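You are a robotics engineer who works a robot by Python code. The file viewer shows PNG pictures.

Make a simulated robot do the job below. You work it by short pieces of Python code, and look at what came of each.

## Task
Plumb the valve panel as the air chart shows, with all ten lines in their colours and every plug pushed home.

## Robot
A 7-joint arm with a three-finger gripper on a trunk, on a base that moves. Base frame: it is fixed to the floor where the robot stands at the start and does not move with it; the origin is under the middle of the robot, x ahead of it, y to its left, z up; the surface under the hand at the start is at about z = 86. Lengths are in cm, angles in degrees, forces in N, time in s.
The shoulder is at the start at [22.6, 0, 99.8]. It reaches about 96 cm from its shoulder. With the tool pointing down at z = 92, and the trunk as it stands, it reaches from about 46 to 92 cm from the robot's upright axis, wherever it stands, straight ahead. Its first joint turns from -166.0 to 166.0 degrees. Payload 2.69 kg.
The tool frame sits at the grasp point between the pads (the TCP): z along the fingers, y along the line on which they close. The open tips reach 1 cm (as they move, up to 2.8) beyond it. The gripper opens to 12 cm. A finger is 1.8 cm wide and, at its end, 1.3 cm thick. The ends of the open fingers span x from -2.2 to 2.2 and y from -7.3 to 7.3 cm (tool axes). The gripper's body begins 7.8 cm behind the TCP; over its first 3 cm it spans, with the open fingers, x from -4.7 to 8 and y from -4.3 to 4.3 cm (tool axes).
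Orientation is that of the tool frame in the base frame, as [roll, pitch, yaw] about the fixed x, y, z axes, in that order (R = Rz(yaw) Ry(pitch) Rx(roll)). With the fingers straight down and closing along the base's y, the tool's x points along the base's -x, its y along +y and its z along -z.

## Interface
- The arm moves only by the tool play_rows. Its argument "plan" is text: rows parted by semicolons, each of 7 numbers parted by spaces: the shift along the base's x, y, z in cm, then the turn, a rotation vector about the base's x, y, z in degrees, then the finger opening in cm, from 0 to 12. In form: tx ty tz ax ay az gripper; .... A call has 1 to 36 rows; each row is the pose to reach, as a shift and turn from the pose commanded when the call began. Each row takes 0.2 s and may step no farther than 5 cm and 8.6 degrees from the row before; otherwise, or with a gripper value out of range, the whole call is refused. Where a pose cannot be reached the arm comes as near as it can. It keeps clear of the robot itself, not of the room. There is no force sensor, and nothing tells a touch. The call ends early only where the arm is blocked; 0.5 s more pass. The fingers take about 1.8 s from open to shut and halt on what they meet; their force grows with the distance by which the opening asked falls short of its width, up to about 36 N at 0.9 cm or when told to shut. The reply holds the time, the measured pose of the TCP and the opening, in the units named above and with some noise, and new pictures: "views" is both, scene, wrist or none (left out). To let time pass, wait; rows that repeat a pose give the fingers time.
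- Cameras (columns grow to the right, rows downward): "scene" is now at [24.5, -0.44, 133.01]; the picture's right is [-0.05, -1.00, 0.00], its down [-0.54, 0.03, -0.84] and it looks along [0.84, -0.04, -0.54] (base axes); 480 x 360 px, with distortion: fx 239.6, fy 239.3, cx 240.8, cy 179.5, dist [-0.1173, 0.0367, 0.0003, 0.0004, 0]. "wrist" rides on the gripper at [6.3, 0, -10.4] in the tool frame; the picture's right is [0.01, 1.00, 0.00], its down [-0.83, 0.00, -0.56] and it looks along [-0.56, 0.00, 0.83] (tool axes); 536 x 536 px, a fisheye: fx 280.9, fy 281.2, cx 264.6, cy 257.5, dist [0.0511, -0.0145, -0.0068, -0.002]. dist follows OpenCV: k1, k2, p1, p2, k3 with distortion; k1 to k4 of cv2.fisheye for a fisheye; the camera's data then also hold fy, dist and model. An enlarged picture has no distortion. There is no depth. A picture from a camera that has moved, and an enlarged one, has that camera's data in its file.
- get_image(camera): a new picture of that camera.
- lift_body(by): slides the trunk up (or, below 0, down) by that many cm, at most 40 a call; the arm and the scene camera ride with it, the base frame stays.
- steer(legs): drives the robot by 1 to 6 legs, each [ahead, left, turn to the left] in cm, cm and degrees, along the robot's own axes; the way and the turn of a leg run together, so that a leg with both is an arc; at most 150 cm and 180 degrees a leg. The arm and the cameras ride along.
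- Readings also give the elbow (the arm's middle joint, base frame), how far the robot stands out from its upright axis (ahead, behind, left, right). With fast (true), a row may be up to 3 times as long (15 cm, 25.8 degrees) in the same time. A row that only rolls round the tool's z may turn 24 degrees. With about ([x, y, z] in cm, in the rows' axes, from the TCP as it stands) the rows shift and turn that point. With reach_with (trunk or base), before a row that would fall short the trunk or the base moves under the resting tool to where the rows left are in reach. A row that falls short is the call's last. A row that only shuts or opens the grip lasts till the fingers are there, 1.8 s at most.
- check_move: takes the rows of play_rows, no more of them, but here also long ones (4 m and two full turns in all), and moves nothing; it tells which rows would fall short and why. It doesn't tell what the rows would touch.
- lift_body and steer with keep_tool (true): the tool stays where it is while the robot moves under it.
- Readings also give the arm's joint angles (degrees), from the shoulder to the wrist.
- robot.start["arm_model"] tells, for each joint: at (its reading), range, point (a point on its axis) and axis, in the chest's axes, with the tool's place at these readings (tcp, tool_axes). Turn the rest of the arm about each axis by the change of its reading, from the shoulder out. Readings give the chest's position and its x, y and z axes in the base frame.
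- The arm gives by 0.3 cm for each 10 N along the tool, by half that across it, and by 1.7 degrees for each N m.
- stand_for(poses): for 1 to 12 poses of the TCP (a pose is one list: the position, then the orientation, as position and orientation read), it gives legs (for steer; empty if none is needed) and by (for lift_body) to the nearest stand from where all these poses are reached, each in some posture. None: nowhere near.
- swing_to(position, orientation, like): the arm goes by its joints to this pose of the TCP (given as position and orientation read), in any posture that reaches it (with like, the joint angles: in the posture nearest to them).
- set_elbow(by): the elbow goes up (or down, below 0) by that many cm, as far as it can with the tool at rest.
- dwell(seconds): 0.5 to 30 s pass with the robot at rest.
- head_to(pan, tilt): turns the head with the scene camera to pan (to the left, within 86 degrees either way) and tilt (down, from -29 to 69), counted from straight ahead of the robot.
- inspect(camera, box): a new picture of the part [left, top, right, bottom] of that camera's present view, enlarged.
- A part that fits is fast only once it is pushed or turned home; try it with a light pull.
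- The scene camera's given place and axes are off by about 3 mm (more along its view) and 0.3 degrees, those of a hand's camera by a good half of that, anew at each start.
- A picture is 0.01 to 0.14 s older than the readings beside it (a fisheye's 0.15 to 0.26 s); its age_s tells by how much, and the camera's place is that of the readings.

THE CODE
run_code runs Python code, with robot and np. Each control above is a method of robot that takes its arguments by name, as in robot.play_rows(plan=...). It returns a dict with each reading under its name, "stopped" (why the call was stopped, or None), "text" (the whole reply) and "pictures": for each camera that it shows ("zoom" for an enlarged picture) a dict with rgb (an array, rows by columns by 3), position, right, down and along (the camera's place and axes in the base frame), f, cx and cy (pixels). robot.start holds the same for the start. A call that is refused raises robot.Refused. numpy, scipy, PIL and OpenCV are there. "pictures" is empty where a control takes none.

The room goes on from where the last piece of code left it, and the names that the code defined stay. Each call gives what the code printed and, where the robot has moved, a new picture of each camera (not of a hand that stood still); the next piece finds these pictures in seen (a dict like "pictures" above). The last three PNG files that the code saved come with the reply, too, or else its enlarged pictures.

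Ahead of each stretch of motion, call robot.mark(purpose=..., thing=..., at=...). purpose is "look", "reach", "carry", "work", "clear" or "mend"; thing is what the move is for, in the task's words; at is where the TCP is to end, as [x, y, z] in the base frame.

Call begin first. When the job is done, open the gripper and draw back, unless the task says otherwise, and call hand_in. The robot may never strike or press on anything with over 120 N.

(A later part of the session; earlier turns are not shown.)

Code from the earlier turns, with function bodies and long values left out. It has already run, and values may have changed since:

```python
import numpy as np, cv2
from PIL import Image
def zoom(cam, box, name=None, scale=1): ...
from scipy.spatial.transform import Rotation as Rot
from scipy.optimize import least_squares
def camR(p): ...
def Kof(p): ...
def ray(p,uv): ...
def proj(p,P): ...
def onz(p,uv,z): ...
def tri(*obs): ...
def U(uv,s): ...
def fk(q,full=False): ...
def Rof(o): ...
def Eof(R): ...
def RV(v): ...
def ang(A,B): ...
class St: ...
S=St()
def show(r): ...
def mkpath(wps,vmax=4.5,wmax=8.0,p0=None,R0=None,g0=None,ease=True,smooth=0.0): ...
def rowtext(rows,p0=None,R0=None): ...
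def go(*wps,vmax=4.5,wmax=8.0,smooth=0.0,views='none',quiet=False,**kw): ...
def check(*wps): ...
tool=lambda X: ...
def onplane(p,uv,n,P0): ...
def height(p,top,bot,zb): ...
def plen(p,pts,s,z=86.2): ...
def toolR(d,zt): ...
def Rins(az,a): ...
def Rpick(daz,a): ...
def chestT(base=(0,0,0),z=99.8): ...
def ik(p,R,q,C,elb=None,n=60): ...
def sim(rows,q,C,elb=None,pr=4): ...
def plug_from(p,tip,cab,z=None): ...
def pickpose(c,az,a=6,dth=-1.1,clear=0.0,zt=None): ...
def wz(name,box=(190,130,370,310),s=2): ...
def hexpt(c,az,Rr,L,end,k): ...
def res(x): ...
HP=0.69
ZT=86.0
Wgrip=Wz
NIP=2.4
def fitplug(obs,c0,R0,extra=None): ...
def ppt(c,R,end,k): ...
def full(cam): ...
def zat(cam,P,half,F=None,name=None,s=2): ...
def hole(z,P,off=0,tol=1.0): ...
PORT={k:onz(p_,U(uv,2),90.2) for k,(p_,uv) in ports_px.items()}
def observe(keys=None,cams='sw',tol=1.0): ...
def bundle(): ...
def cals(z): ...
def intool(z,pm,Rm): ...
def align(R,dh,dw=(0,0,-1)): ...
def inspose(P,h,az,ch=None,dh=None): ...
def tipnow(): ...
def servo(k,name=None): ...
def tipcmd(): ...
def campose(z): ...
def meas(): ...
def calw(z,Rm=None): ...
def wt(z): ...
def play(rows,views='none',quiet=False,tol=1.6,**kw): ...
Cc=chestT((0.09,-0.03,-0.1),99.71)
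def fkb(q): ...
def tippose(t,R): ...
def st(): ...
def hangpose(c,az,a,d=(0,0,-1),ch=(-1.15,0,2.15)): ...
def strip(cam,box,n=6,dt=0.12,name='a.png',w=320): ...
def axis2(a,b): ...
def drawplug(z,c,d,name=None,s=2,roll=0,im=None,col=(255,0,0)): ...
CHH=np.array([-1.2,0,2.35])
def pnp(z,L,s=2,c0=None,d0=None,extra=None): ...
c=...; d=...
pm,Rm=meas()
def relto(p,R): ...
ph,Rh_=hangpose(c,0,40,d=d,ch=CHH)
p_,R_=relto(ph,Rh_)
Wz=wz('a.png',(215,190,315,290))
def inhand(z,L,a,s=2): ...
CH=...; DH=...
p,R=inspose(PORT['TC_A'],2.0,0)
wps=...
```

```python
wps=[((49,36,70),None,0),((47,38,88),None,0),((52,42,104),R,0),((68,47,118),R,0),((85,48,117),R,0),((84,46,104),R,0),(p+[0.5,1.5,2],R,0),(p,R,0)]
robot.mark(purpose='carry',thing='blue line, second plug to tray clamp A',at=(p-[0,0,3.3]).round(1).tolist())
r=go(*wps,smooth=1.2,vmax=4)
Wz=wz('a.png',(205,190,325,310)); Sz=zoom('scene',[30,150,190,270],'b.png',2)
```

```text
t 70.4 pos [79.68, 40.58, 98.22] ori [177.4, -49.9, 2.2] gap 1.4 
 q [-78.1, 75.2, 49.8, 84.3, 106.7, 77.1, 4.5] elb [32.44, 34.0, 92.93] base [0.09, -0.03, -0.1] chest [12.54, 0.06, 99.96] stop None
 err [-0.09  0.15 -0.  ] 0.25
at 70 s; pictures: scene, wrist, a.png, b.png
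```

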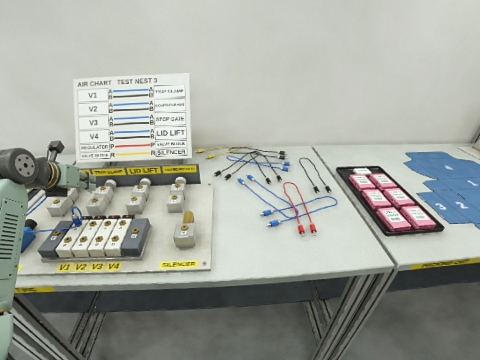

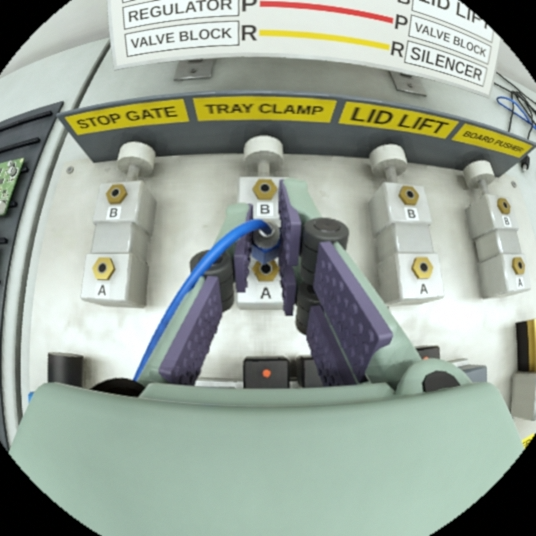

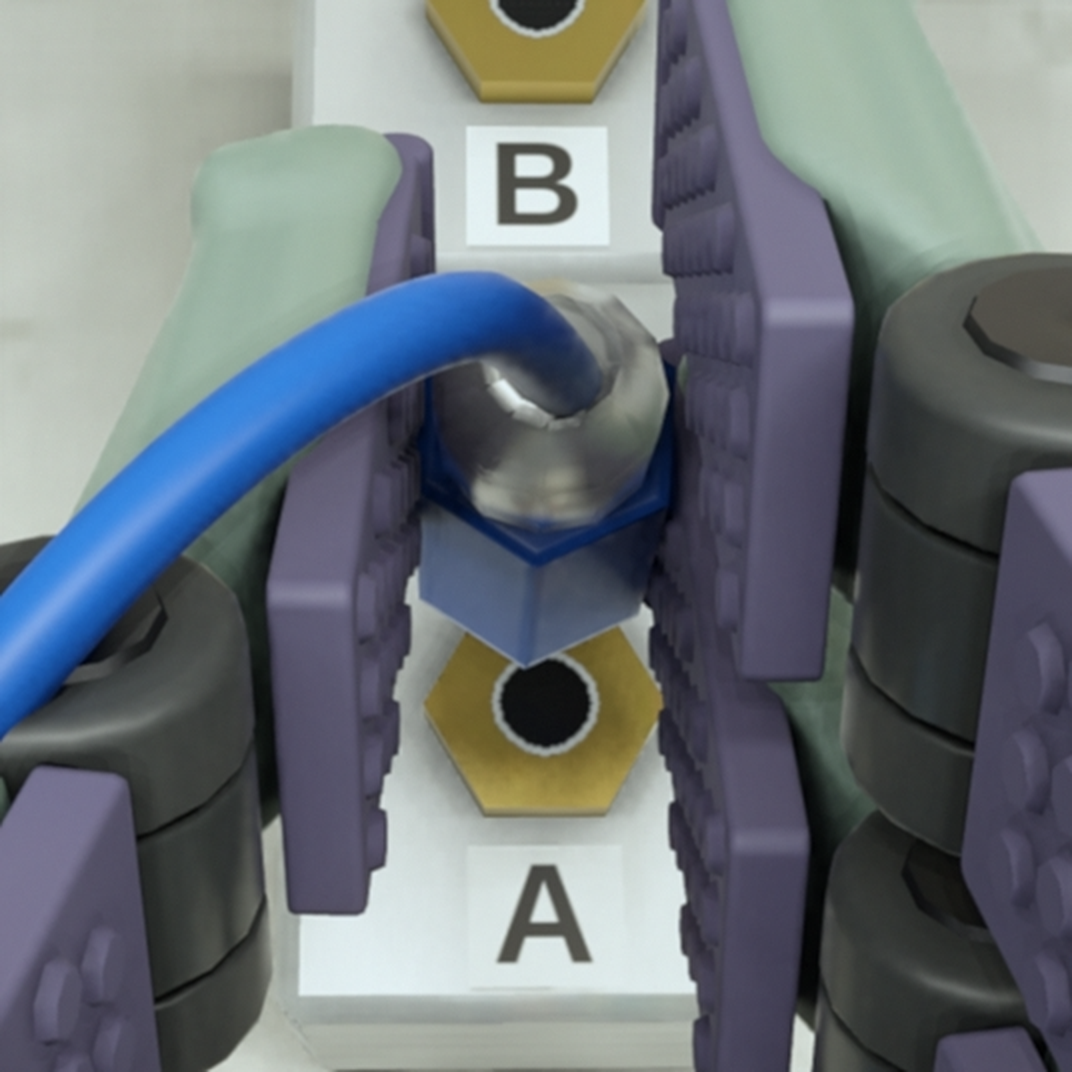

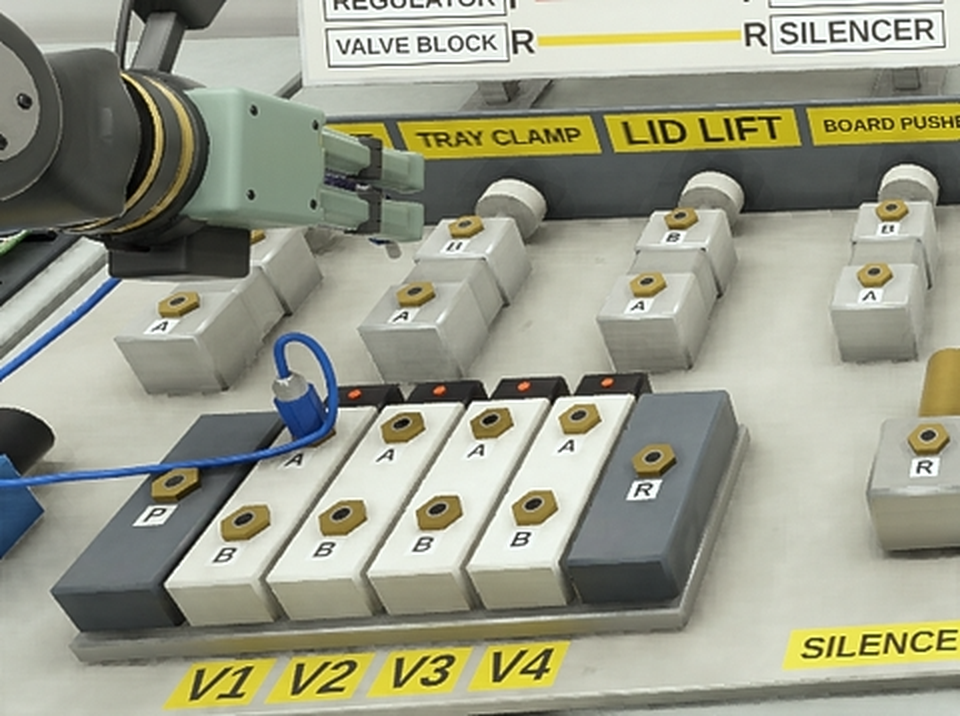

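```python
CH,DH=inhand(Wz,[(-1,0,(420,492)),(-1,1,(536,565)),(-1,2,(668,503)),(1,0,(421,597)),(1,1,(526,666)),(1,2,(639,612))],40) if False else (CH,DH)
print((proj(wt(Wz),[CH+DH*NIP])+.5)*2)
z=calw(Wz); P=onz(z,U((545,704),2),91.25); t=tipnow(); print('hole',P,PORT['TC_A'],'tip',t,'cmd',tipcmd())
zs=cals(Sz); print('scene tip',(proj(zs,t)+.5)*2)
im=drawplug(wt(Wz),CH,DH,None); Image.fromarray(im[200:900,250:850]).save('a.png')
```

```text
[527.22 600.15]
hole [80.36 40.39 91.25] [80.66 40.36 91.25] tip [80.62 40.59 93.26] cmd [80.66 40.36 93.25]
scene tip [396.74 261.54]
at 70 s; pictures: a.png
```

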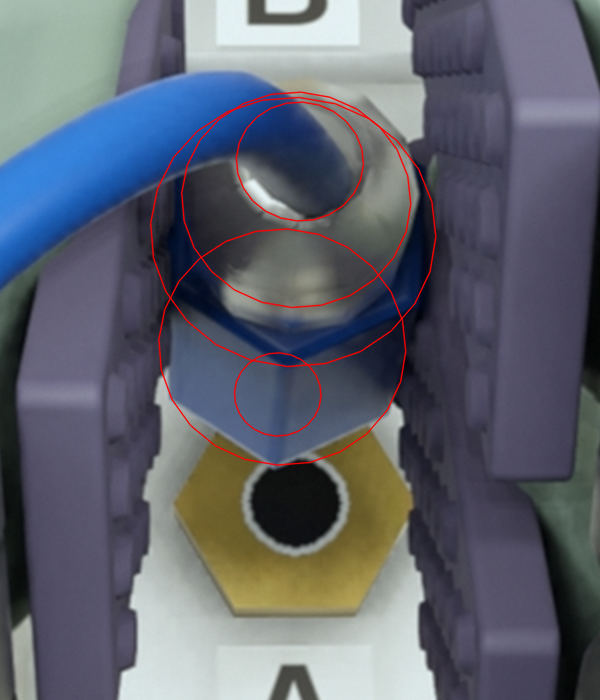

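```python
def locate(keys=None,verbose=True):
    """rigid shift of the present wrist view against the port map"""
    F=full('wrist'); Fc=calw(F); O=[]
    for k in keys or PORT:
        u,v=proj(Fc,PORT[k])
        if not(20<u<516 and 20<v<380) or np.linalg.norm(PORT[k]-F['position'])>32: continue
        z=calw(zat('wrist',PORT[k],40,F)); h=hole(z,PORT[k],0,0.9)
        if h: O.append((k,z['position'],ray(z,h[0])))
    if not O: return None
    A=np.diag([1e-3,1e-3,0.15]); b=np.zeros(3)
    for k,o,d in O:
        M=np.eye(3)-np.outer(d,d); w=(15/np.linalg.norm(PORT[k]-o))**2; A=A+w*M; b=b+w*M@(PORT[k]-o)
    s=np.linalg.solve(A,b)
    if verbose: print('shift',s,{k:round(float(np.linalg.norm(np.cross(d,PORT[k]-o-s))),2) for k,o,d in O})
    return s
sh=locate(); print(tipnow()+sh)
Image.fromarray(np.zeros((8,8,3),np.uint8)).save('a.png')
```

```text
shift [0.27 0.   0.08] {'SG_A': 0.01, 'SG_B': 0.05, 'TC_B': 0.01, 'LL_A': 0.01, 'LL_B': 0.05}
[80.89 40.59 93.34]
at 70 s; pictures: a.png
```

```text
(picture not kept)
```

```python
def st():
    pm,Rm=meas(); t=pm+Rm@(CH+DH*NIP); tr=np.array(S.r['position'])+Rof(S.r['orientation'])@(CH+DH*NIP)
    print('cmd',tipcmd(),'give cam',t-tipcmd(),'read',tr-tipcmd(),'turn',S.R.T@Rot.from_matrix(Rm@S.R.T).as_rotvec(degrees=True),'gap',S.r['finger_gap'],'chest',S.r['chest axes'][2][:2])
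    return (t+tr)/2-tipcmd()
e=PORT['TC_A']-(tipnow()+sh); print(e)
robot.mark(purpose='work',thing='blue plug into tray clamp A',at=(S.p+e-[0,0,1.3]).round(1).tolist())
S.home=S.p+e   # TCP with the tip at the port's mouth
r=go((S.home+[0,0,0.6],None,0),(S.home+[0,0,-0.45],None,0),vmax=0.5,quiet=True); st()
sh=locate(); print('tip-port',tipnow()+sh-PORT['TC_A'])
Wz=wz('a.png',(225,210,305,310),1.2); Sz=zat('scene',PORT['TC_A'],40,None,'b.png',1.5)
```

```text
[-0.23 -0.23 -2.09]
cmd [80.43 40.13 90.71] give cam [0.04 0.05 0.14] read [-0.03 -0.06  0.3 ] turn [-0.    0.21 -0.21] gap 1.4 chest [0.0, 0.0]
shift [0.12 0.   0.18] {'SG_A': 0.02, 'SG_B': 0.04, 'TC_B': 0.02, 'LL_A': 0.02, 'LL_B': 0.06}
tip-port [-0.06 -0.17 -0.22]
at 72 s; pictures: scene, wrist, a.png, b.png
```

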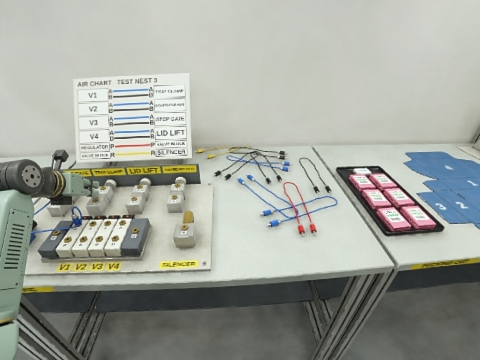

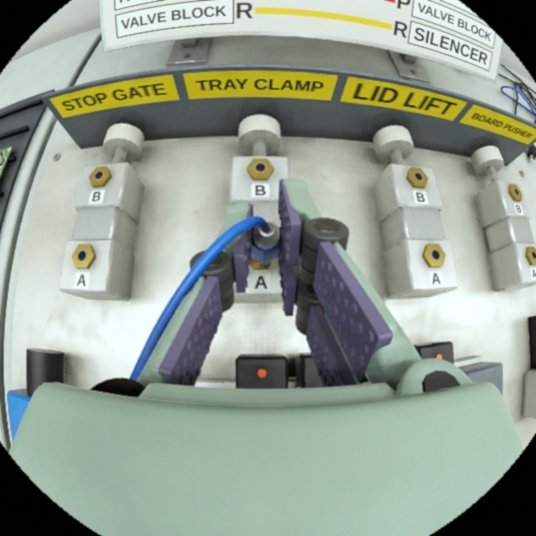

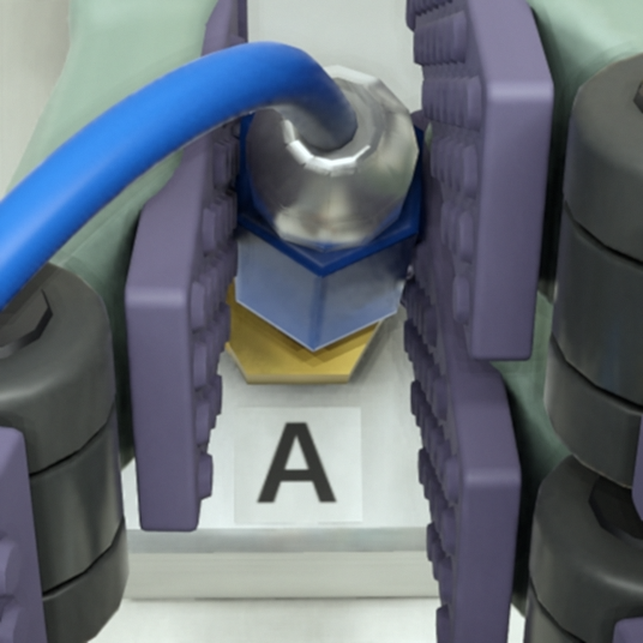

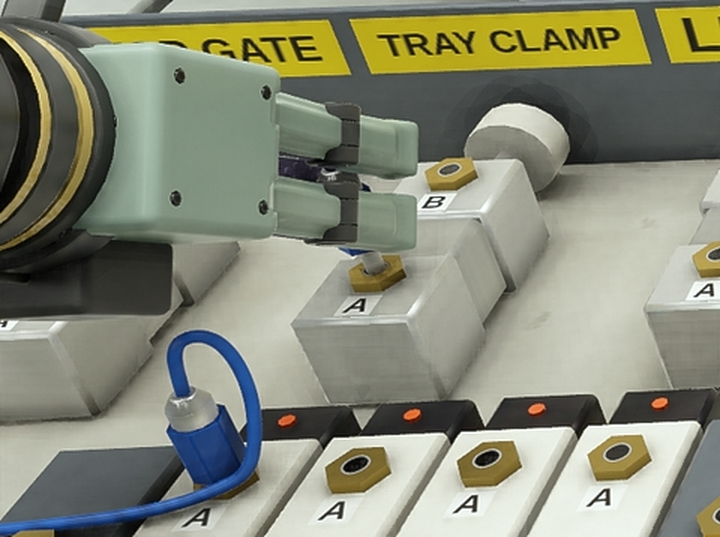

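```python
S.home=S.home+[0.05,0.13,0]
r=go((S.home+[0,0,-0.7],None,0),(S.home+[0,0,-1.5],None,0),vmax=0.3,quiet=True); g=st()
if g[2]<0.95:
    r=go((S.home+[0,0,-2.2],None,0),vmax=0.3,quiet=True,tol=2.2); g=st()
sh=locate(); print('tip-port',tipnow()+sh-PORT['TC_A'])
Wz=wz('a.png',(225,210,305,310),1.2); Sz=zat('scene',PORT['TC_A'],40,None,'b.png',1.5)
```

```text
cmd [80.48 40.26 89.66] give cam [0.17 0.08 0.58] read [0.03 0.02 0.61] turn [0.05 0.87 0.09] gap 1.4 chest [-0.0004, -0.0003]
cmd [80.48 40.26 88.96] give cam [0.2  0.17 0.95] read [0.03 0.   0.84] turn [0.16 1.18 0.02] gap 1.4 chest [-0.0009, -0.0005]
shift [ 0.06 -0.08  0.08] {'SG_A': 0.02, 'SG_B': 0.04, 'TC_B': 0.01, 'LL_A': 0.01, 'LL_B': 0.05}
tip-port [ 0.09 -0.   -1.27]
at 74 s; pictures: scene, wrist, a.png, b.png
```

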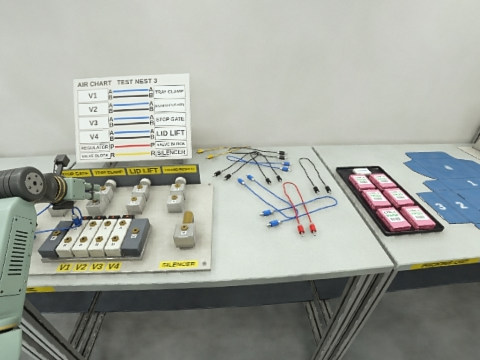

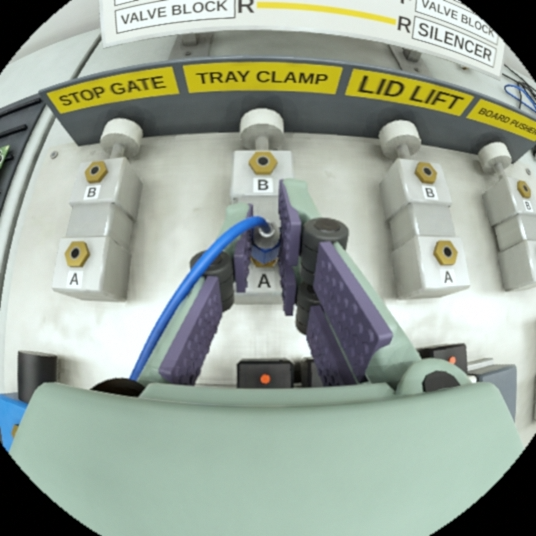

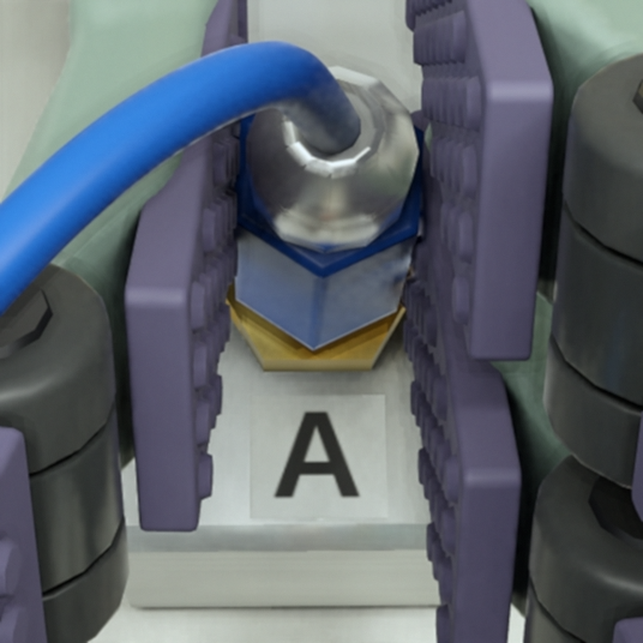

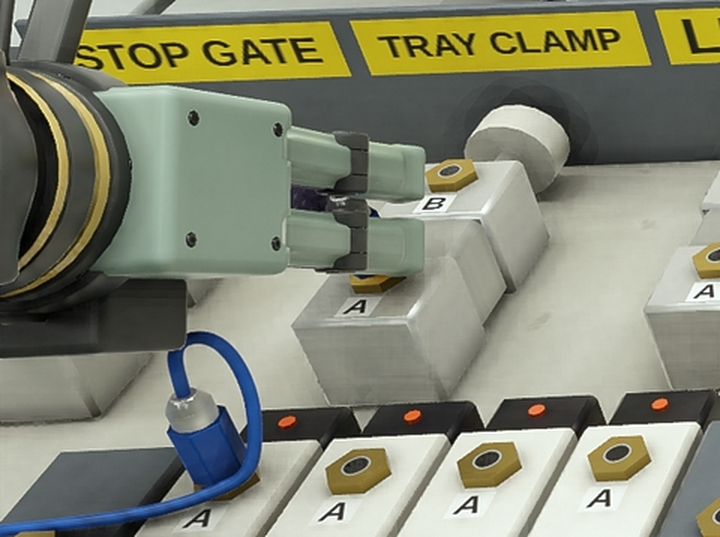

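```python
robot.mark(purpose='work',thing='light pull on the blue plug in tray clamp A',at=(S.home-[0,0,0.8]).round(1).tolist())
r=go((S.home+[0,0,-0.8],None,0),vmax=0.6,quiet=True); g=st()
if g[2]<-0.22:
    back=S.home+[0,0,-1.3]-S.R[:,2]*7
    robot.mark(purpose='clear',thing='blue plug in tray clamp A',at=back.round(1).tolist())
    r=play([(S.home+[0,0,-1.3],S.R,0),(S.home+[0,0,-1.3],S.R,2.8)],quiet=True)
    r=go((back,None,2.8),((68,30,110),Rins(0,55),2.6),((68,10,108),Rins(-20,75),2.6),smooth=1)
    Sz=zoom('scene',[0,150,200,290],'a.png',2)
```

```text
cmd [80.48 40.26 90.36] give cam [ 0.17  0.03 -0.46] read [-0.03  0.03 -0.5 ] turn [ 0.05 -0.11 -0.13] gap 1.4 chest [0.001, 0.0006]
t 78.4 pos [68.05, 10.0, 107.92] ori [-179.9, -15.1, -19.9] gap 2.56 
 q [-70.0, 107.7, 56.4, 100.0, 69.6, 103.6, -20.0] elb [36.85, 30.84, 112.39] base [0.09, -0.03, -0.1] chest [12.58, -0.07, 99.82] stop None
 err [ 0.05  0.   -0.08] 0.19
at 78 s; pictures: scene, wrist, a.png
```

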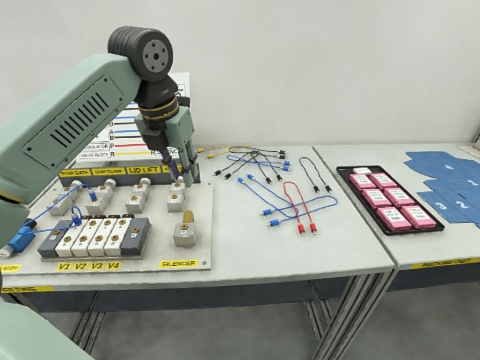

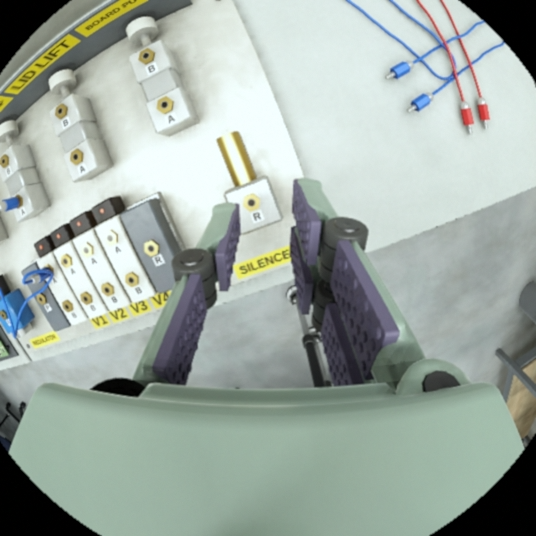

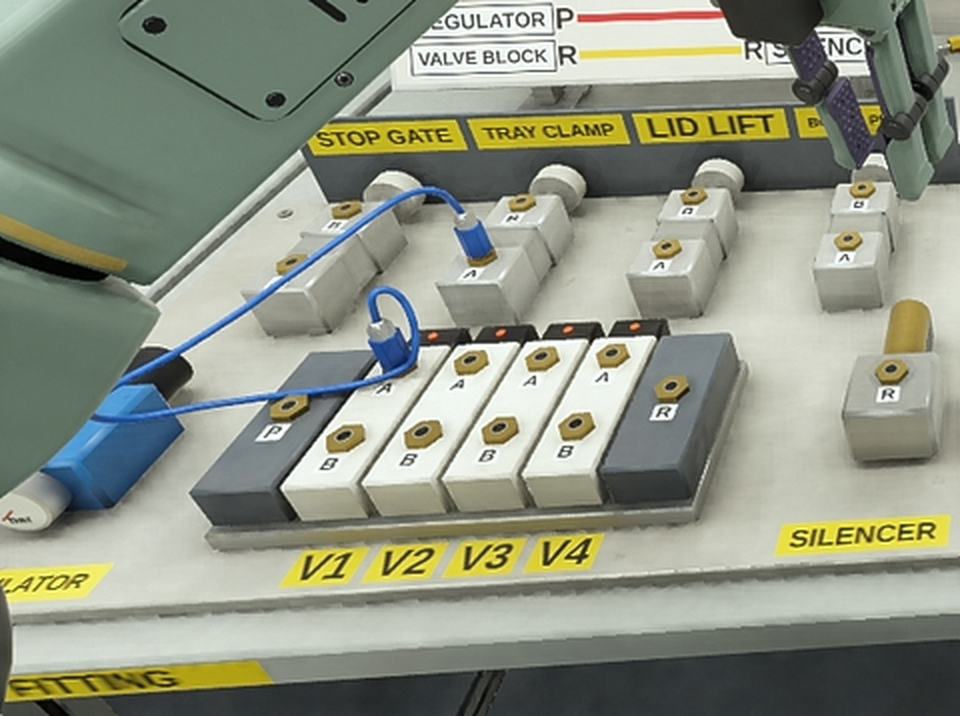

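```python
Wz=zoom('wrist',[0,235,110,345],'a.png',1.6)
L2=zoom('scene',[250,172,345,243],'b.png',2)
```

```text
at 78 s; pictures: a.png, b.png
```

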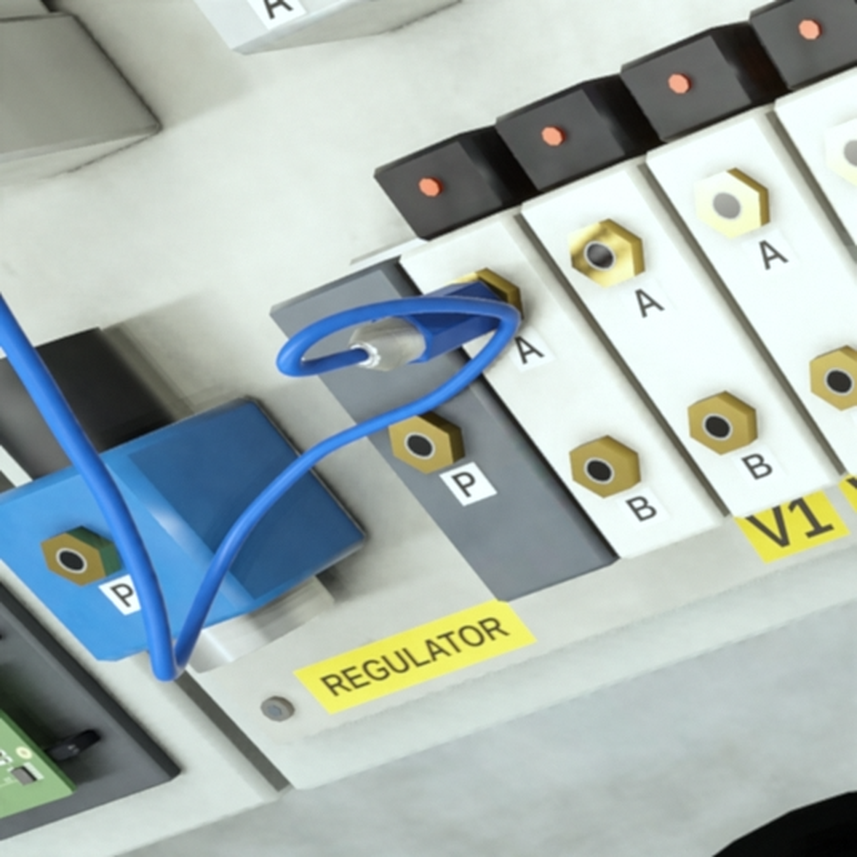

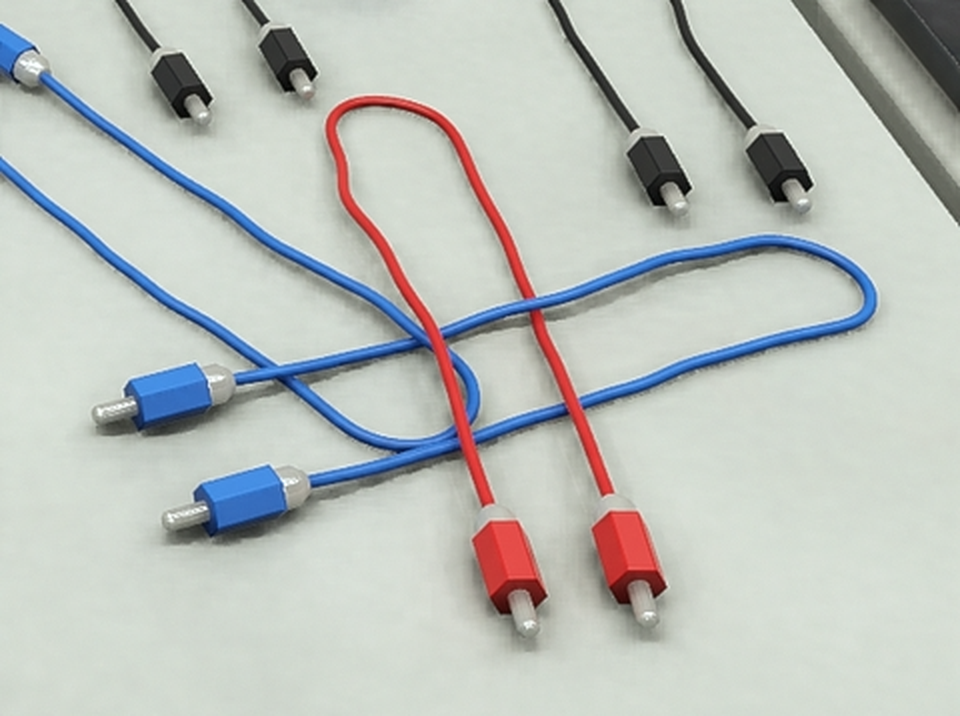

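```python
TIP=2.72
def hover(z,tip,cab,thing,s=2,via=(),g=2.4,h=3.5,a=6):
    c,az,L=plug_from(z,U(tip,s),U(cab,s)); print('plug',c,round(az,1),round(L,2))
    p,R=pickpose(c,az,a=a,dth=-1.05); S.az=az
    wps=list(via)+[(p+[0,0,h+4],R,g),(p+[0,0,h],R,g)]
    r=robot.check_move(plan=rowtext(mkpath(wps,9,16)[:36]))
    if 'every row' not in r['text']: print(r['text']); return
    robot.mark(purpose='reach',thing=thing,at=p.round(1).tolist())
    go(*wps,smooth=1.0)
    global Wz; Wz=wz('a.png',(205,150,325,270),1.5)
hover(cals(L2),(527,628),(488,507),'red line, first plug',g=2.3)
```

```text
plug [ 70.24 -18.85  86.69] 178.0 4.59
t 81.0 pos [71.41, -18.71, 92.49] ori [-179.8, 5.8, -1.8] gap 2.37 
 q [-25.7, 109.5, 86.3, 87.4, 65.5, 97.2, -61.6] elb [54.46, 12.02, 111.94] base [0.09, -0.03, -0.1] chest [12.47, 0.02, 99.85] stop None
 err [-0.16  0.18  0.05] 0.32
at 81 s; pictures: scene, wrist, a.png
```

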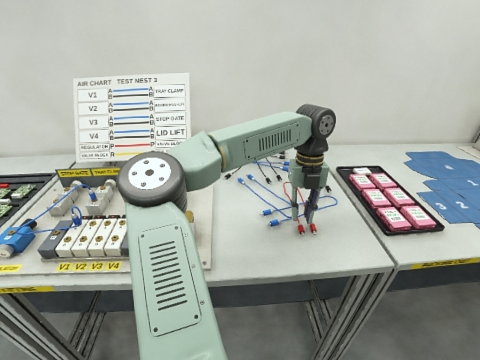

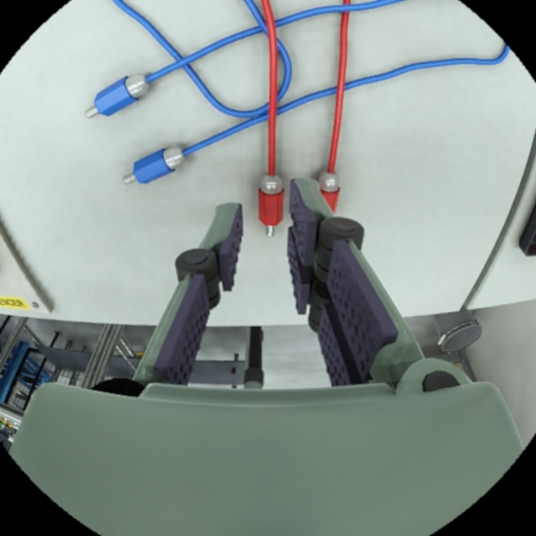

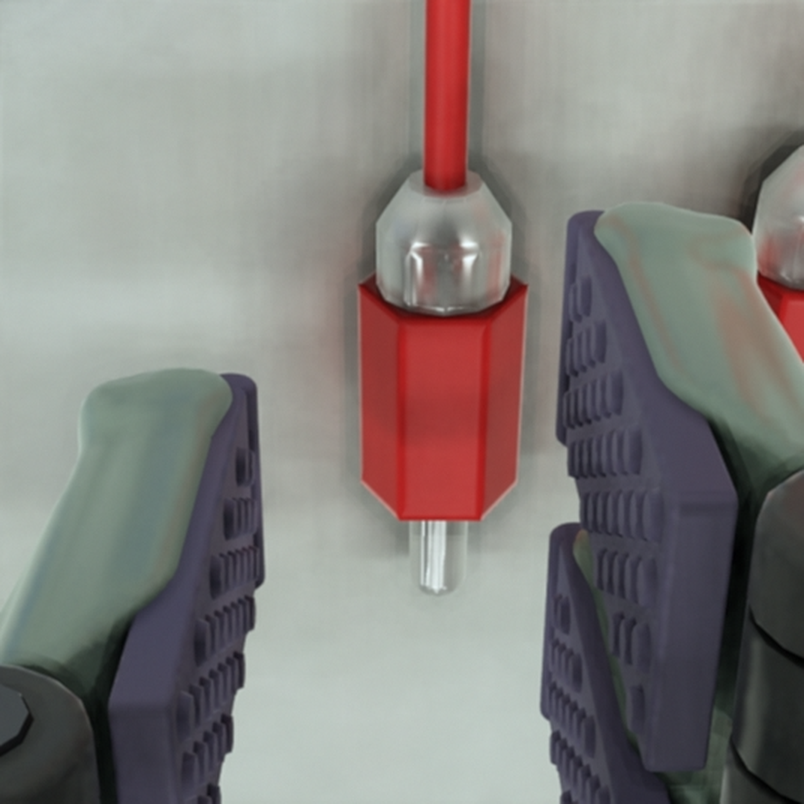

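```python
def hex8(P): return [(e,k,u) for (e,k),u in zip([(-1,0),(-1,1),(-1,2),(-1,3),(1,0),(1,1),(1,2),(1,3)],P) if u is not None]
def pick(P,s=1.5,a=6,dth=-1.05,g=2.2,zt=None,L=None):
    zt=ZT if zt is None else zt
    d0=(np.cos(np.radians(S.az)),np.sin(np.radians(S.az)),0)
    c,d=pnp(calw(Wz),L or hex8(P),s,d0=d0,extra=lambda c,R:[(c[2]-zt-HP)/0.05,R[2,2]/0.01])
    az=np.degrees(np.arctan2(d[1],d[0])); p,R=pickpose(c,az,a=a,dth=dth,clear=-0.1,zt=zt)
    pm,Rm=meas(); off=S.p-pm; p[:2]+=0.7*off[:2]
    go((p+[0,0,0.9],R,g),(p,R,g),vmax=1.5,quiet=True); print('give',meas()[0]-S.p,np.array(S.r['position'])-S.p,S.r['chest axes'][2][:2])
    r=go((None,None,0),quiet=True); print('gap',r['finger_gap'])
    globals()['Wz']=wz('a.png',(215,190,315,290),1.5)
pick([(358,286),(399,318),(486,318),(527,286),(362,480),(398,520),(481,520),(518,481)])
```

```text
fit [ 70.14 -18.98  86.62] axis [-1.0, 0.025, -0.012] res 1.9 sd [0.03 0.01 0.04 0.64 0.37 0.25]
give [-0.12  0.09  0.24] [-0.13  0.05  0.22] [-0.0003, 0.0001]
gap 1.62
at 83 s; pictures: scene, wrist, a.png
```

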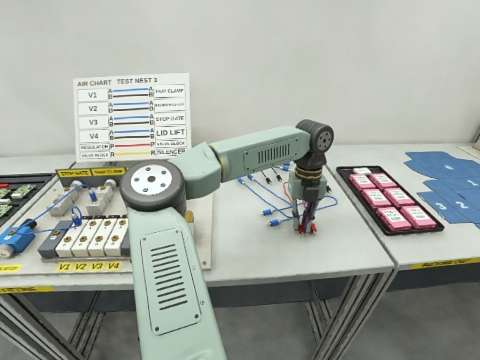

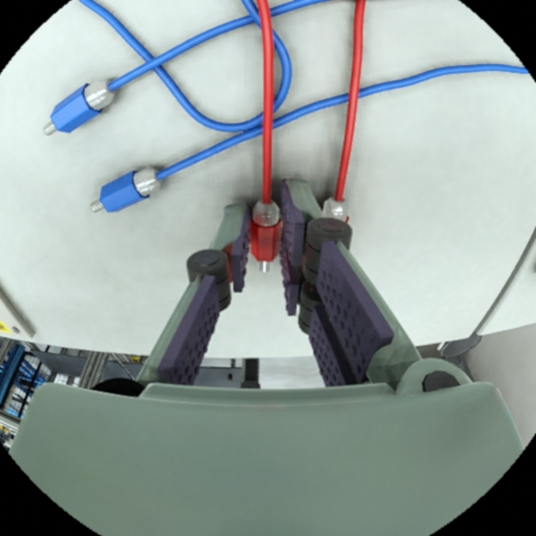

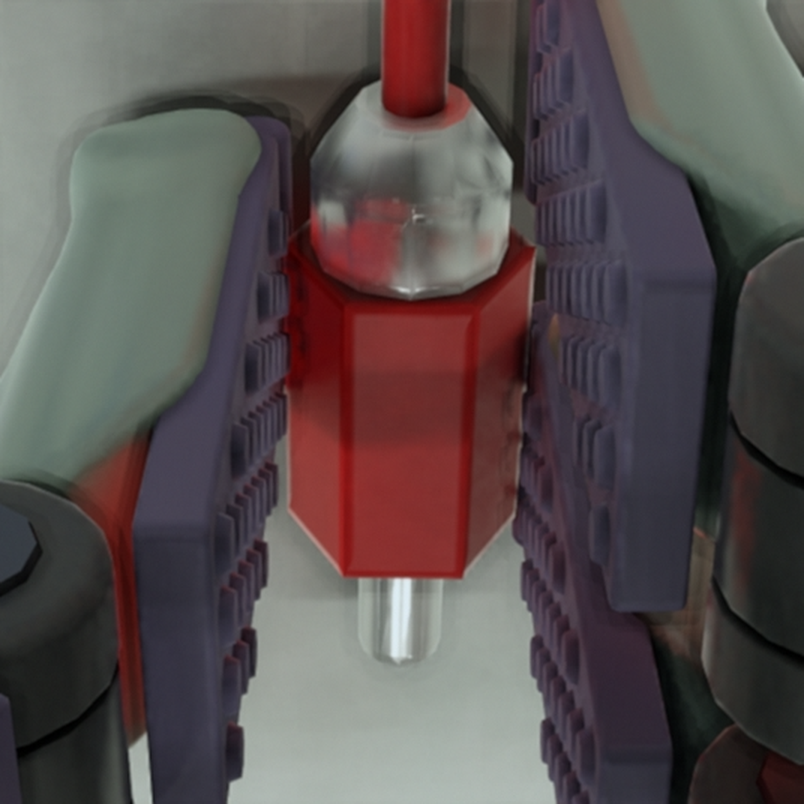

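```python
CH,DH=inhand(Wz,hex8([(285,247),(347,304),(476,305),(535,250),(289,509),(344,577),(462,578),(517,512)]),5,1.5)
wps=[((74,-18,98),S.R,0),((76,-14,114),Rins(-15,60),0),((68,4,124),Rins(-30,35),0),((54,24,121),Rins(-30,15),0),((45,36,112),Rins(-20,8),0)]
check(*wps)
robot.mark(purpose='carry',thing='red line, first plug to valve block P',at=[65,45,93.7])
r=go(*wps,smooth=1.5,vmax=4)
```

```text
fit [-1.15  0.02  2.67] axis [-0.995, -0.018, 0.099] res 1.7 sd [0.03 0.   0.05 0.41 0.37 0.17]
a 5.7 finger corner along plug 1.05 tip [-3.54 -0.02  2.91]
every row is in reach
t 88.8 pos [44.75, 36.04, 112.11] ori [179.1, -82.0, -19.2] gap 1.62 
 q [-96.3, 53.9, 7.7, 111.1, 69.6, 97.7, 16.5] elb [19.29, 31.03, 81.51] base [0.09, -0.03, -0.1] chest [12.6, 0.06, 100.13] stop None
 err [-0.25  0.04  0.11] 0.15
at 89 s; pictures: scene, wrist
```

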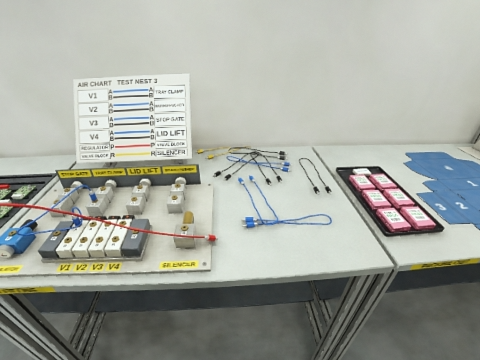

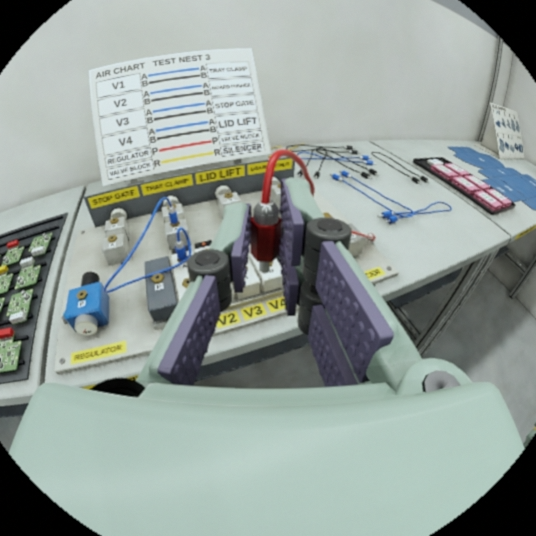

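```python
Wg2=Wz
Sz=zoom('scene',[150,175,340,290],'a.png',2)
Wz=wz('b.png',(215,190,315,290),1.5)
Wx=zoom('wrist',[250,140,430,320],'c.png',1.5)
```

```text
at 90 s; pictures: a.png, b.png, c.png
```

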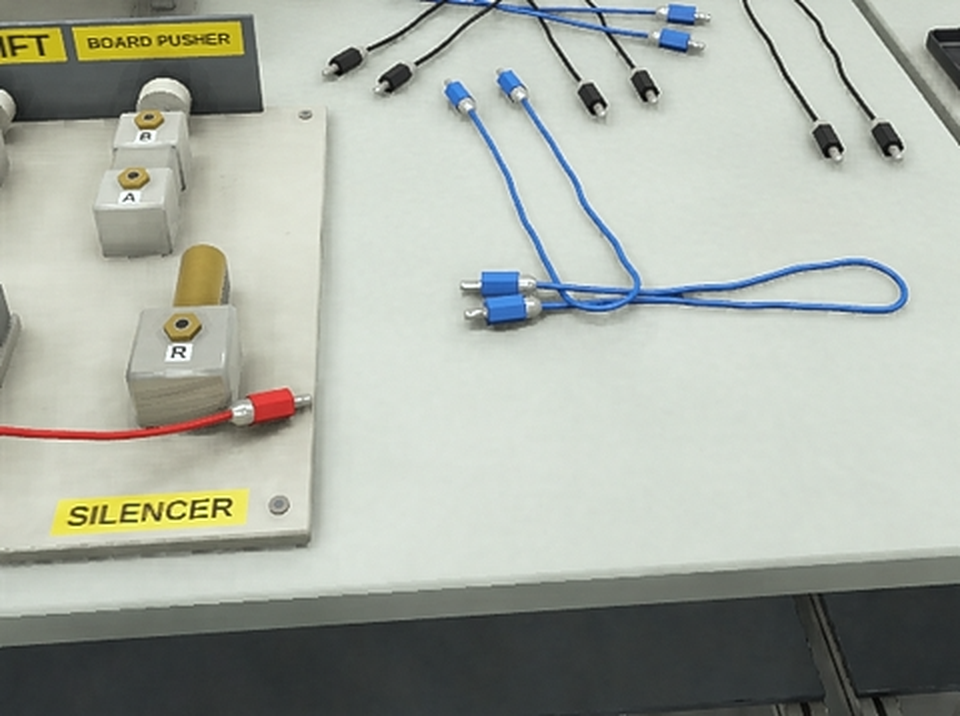

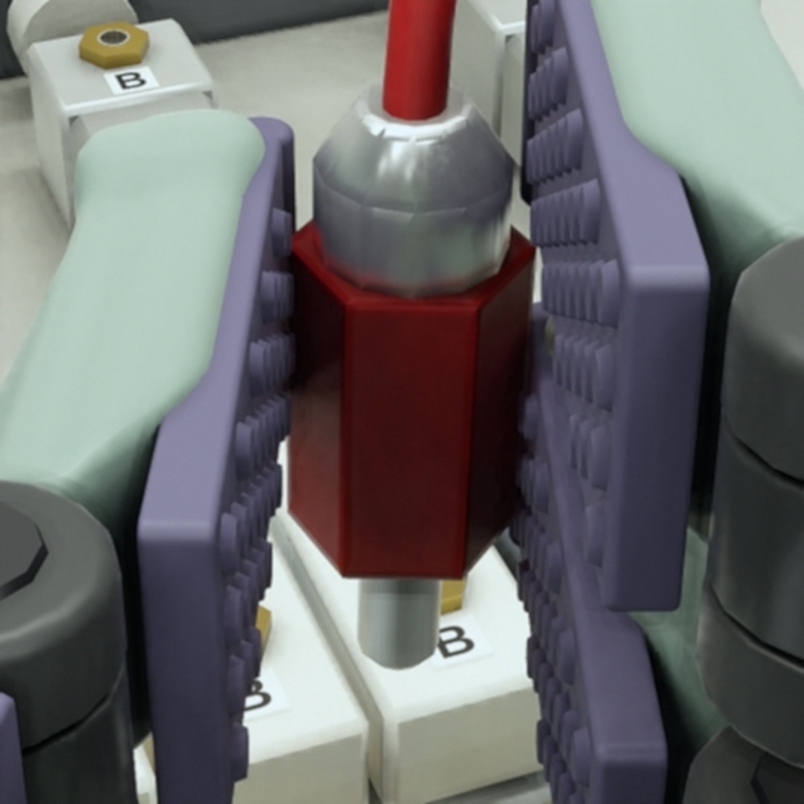

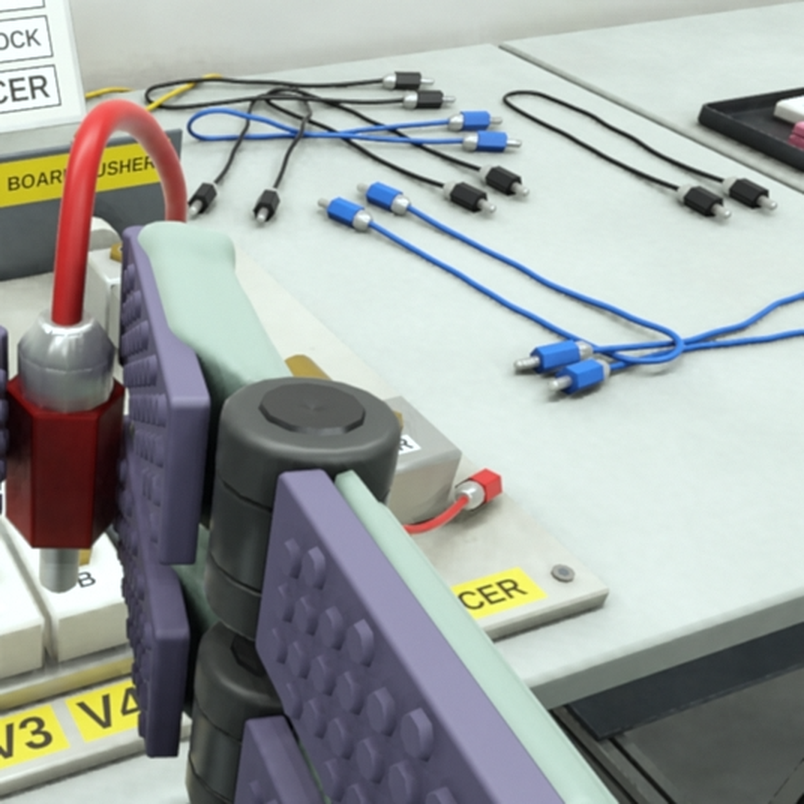

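```python
CH,DH=inhand(Wz,hex8([(291,247),(347,304),(476,305),(535,250),(288,509),(342,577),(462,578),(516,512)]),5,1.5)
wps=[((44,41,127),Rins(-20,8),0),((43,43,124),Rins(-20,8),0),((44,40,102),Rins(-20,7),0),((52,37,99),Rins(-20,6),0)]
check(*wps)
r=go(*wps,smooth=0.8,vmax=3.0)
```

```text
fit [-1.19  0.02  2.74] axis [-0.995, -0.024, 0.093] res 2.2 sd [0.03 0.   0.05 0.42 0.38 0.17]
a 5.3 finger corner along plug 1.0 tip [-3.58 -0.03  2.96]
every row is in reach
t 94.0 pos [51.8, 37.1, 99.13] ori [178.5, -83.7, -18.5] gap 1.62 
 q [-90.5, 36.6, 11.6, 112.8, 80.2, 95.2, 31.8] elb [22.79, 24.27, 72.88] base [0.09, -0.03, -0.1] chest [12.7, 0.01, 99.78] stop None
 err [-0.2   0.1   0.13] 0.34
at 94 s; pictures: scene, wrist
```

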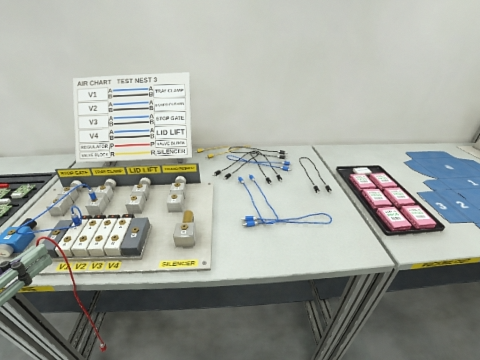

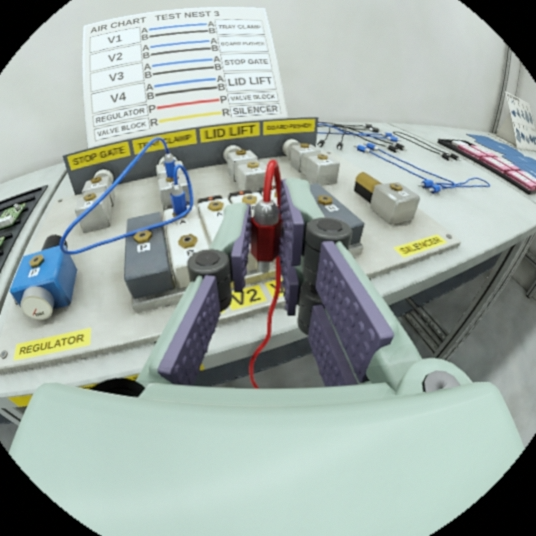

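```python
for nm,z,P in [('red',Wg2,[(285,247),(347,304),(476,305),(535,250),(289,509),(344,577),(462,578),(517,512)]),('blue',Wgrip,[(361,577),(401,617),(491,617),(533,578),(362,763),(401,809),(484,809),(523,766)])]:
    pm,Rm=campose(z); s=1.5 if nm=='red' else 2
    d0=Rm@[-1,0,0.1]
    c,d=pnp(calw(z),hex8(P),s,d0=d0); print(nm,pm,Rm.T@(c-pm), z['f'])
    c,d=pnp(calw(z),hex8(P),s,d0=d0,extra=lambda c,R:[(c[2]-86.69)/0.01,R[2,2]/0.005]); print(nm,Rm.T@(c-pm),Rm.T@d)
im=drawplug(wt(Wz),CH,DH,None,1.5); 
for e_,k in [(e_,k) for e_ in(-1,1) for k in range(4)]: pass
Image.fromarray(im).save('a.png')
```

```text
fit [ 69.94 -19.13  86.42] axis [-1.004, 0.044, -0.0] res 1.8 sd [0.04 0.   0.05 0.41 0.37 0.17]
red [ 71.39 -19.14  89.03] [-1.19  0.02  2.74] 1467.0
fit [ 70.13 -19.13  86.68] axis [-1.004, 0.044, -0.012] res 3.7 sd [0.01 0.   0.01 0.4  0.2  0.17]
red [-1.02  0.02  2.46] [-1.   -0.02  0.11]
fit [ 63.25 -28.96  86.59] axis [-0.92, 0.405, 0.024] res 0.8 sd [0.07 0.03 0.09 0.78 0.74 0.33]
blue [ 64.59 -29.48  88.97] [-1.22  0.03  2.51] 758.7
fit [ 63.32 -28.99  86.69] axis [-0.92, 0.405, 0.003] res 1.2 sd [0.01 0.01 0.01 0.73 0.37 0.33]
blue [-1.14  0.03  2.4 ] [-1.   -0.01  0.09]
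at 94 s; pictures: a.png
```

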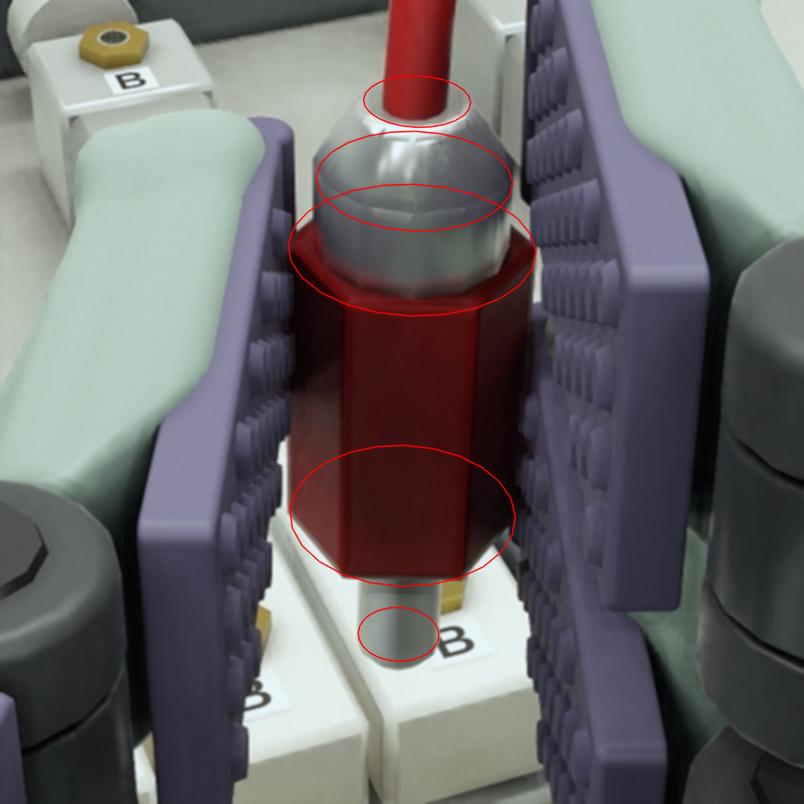

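```python
def inhand_flat(z,P,s=1.5,zt=None,L=None):
    zt=ZT if zt is None else zt
    pm,Rm=campose(z); c,d=pnp(calw(z),L or hex8(P),s,d0=Rm@[-1,0,0.1],extra=lambda c,R:[(c[2]-zt-HP)/0.012,R[2,2]/0.005])
    c=Rm.T@(c-pm); d=Rm.T@d; print('in hand',c,d,'corner',((np.array([-2.2,0,2.72])-c)@d).round(2)); return c,d
CH,DH=inhand_flat(Wg2,[(285,247),(347,304),(476,305),(535,250),(289,509),(344,577),(462,578),(517,512)])
p,R=inspose(PORT['P'],0.8,-18)
r=go((p+[-4,-0.5,1.0],R,0),(p+[-1.2,0,0],R,0),(p,R,0),smooth=0.5,vmax=2.5)
Wz=wz('a.png',(205,200,325,320),1.5); Sz=zat('scene',PORT['P'],40,None,'b.png',1.5)
```

```text
fit [ 70.13 -19.13  86.67] axis [-1.004, 0.044, -0.011] res 3.7 sd [0.01 0.   0.01 0.4  0.2  0.17]
in hand [-1.03  0.02  2.47] [-1.   -0.02  0.11] corner 1.2
t 98.7 pos [65.0, 45.22, 95.66] ori [172.4, -83.9, -10.6] gap 1.62 
 q [-80.0, 45.0, 16.0, 89.0, 88.4, 84.1, 46.0] elb [27.99, 27.41, 76.76] base [0.09, -0.03, -0.1] chest [12.69, 0.01, 99.78] stop None
 err [-0.05  0.05 -0.08] 0.33
at 99 s; pictures: scene, wrist, a.png, b.png
```

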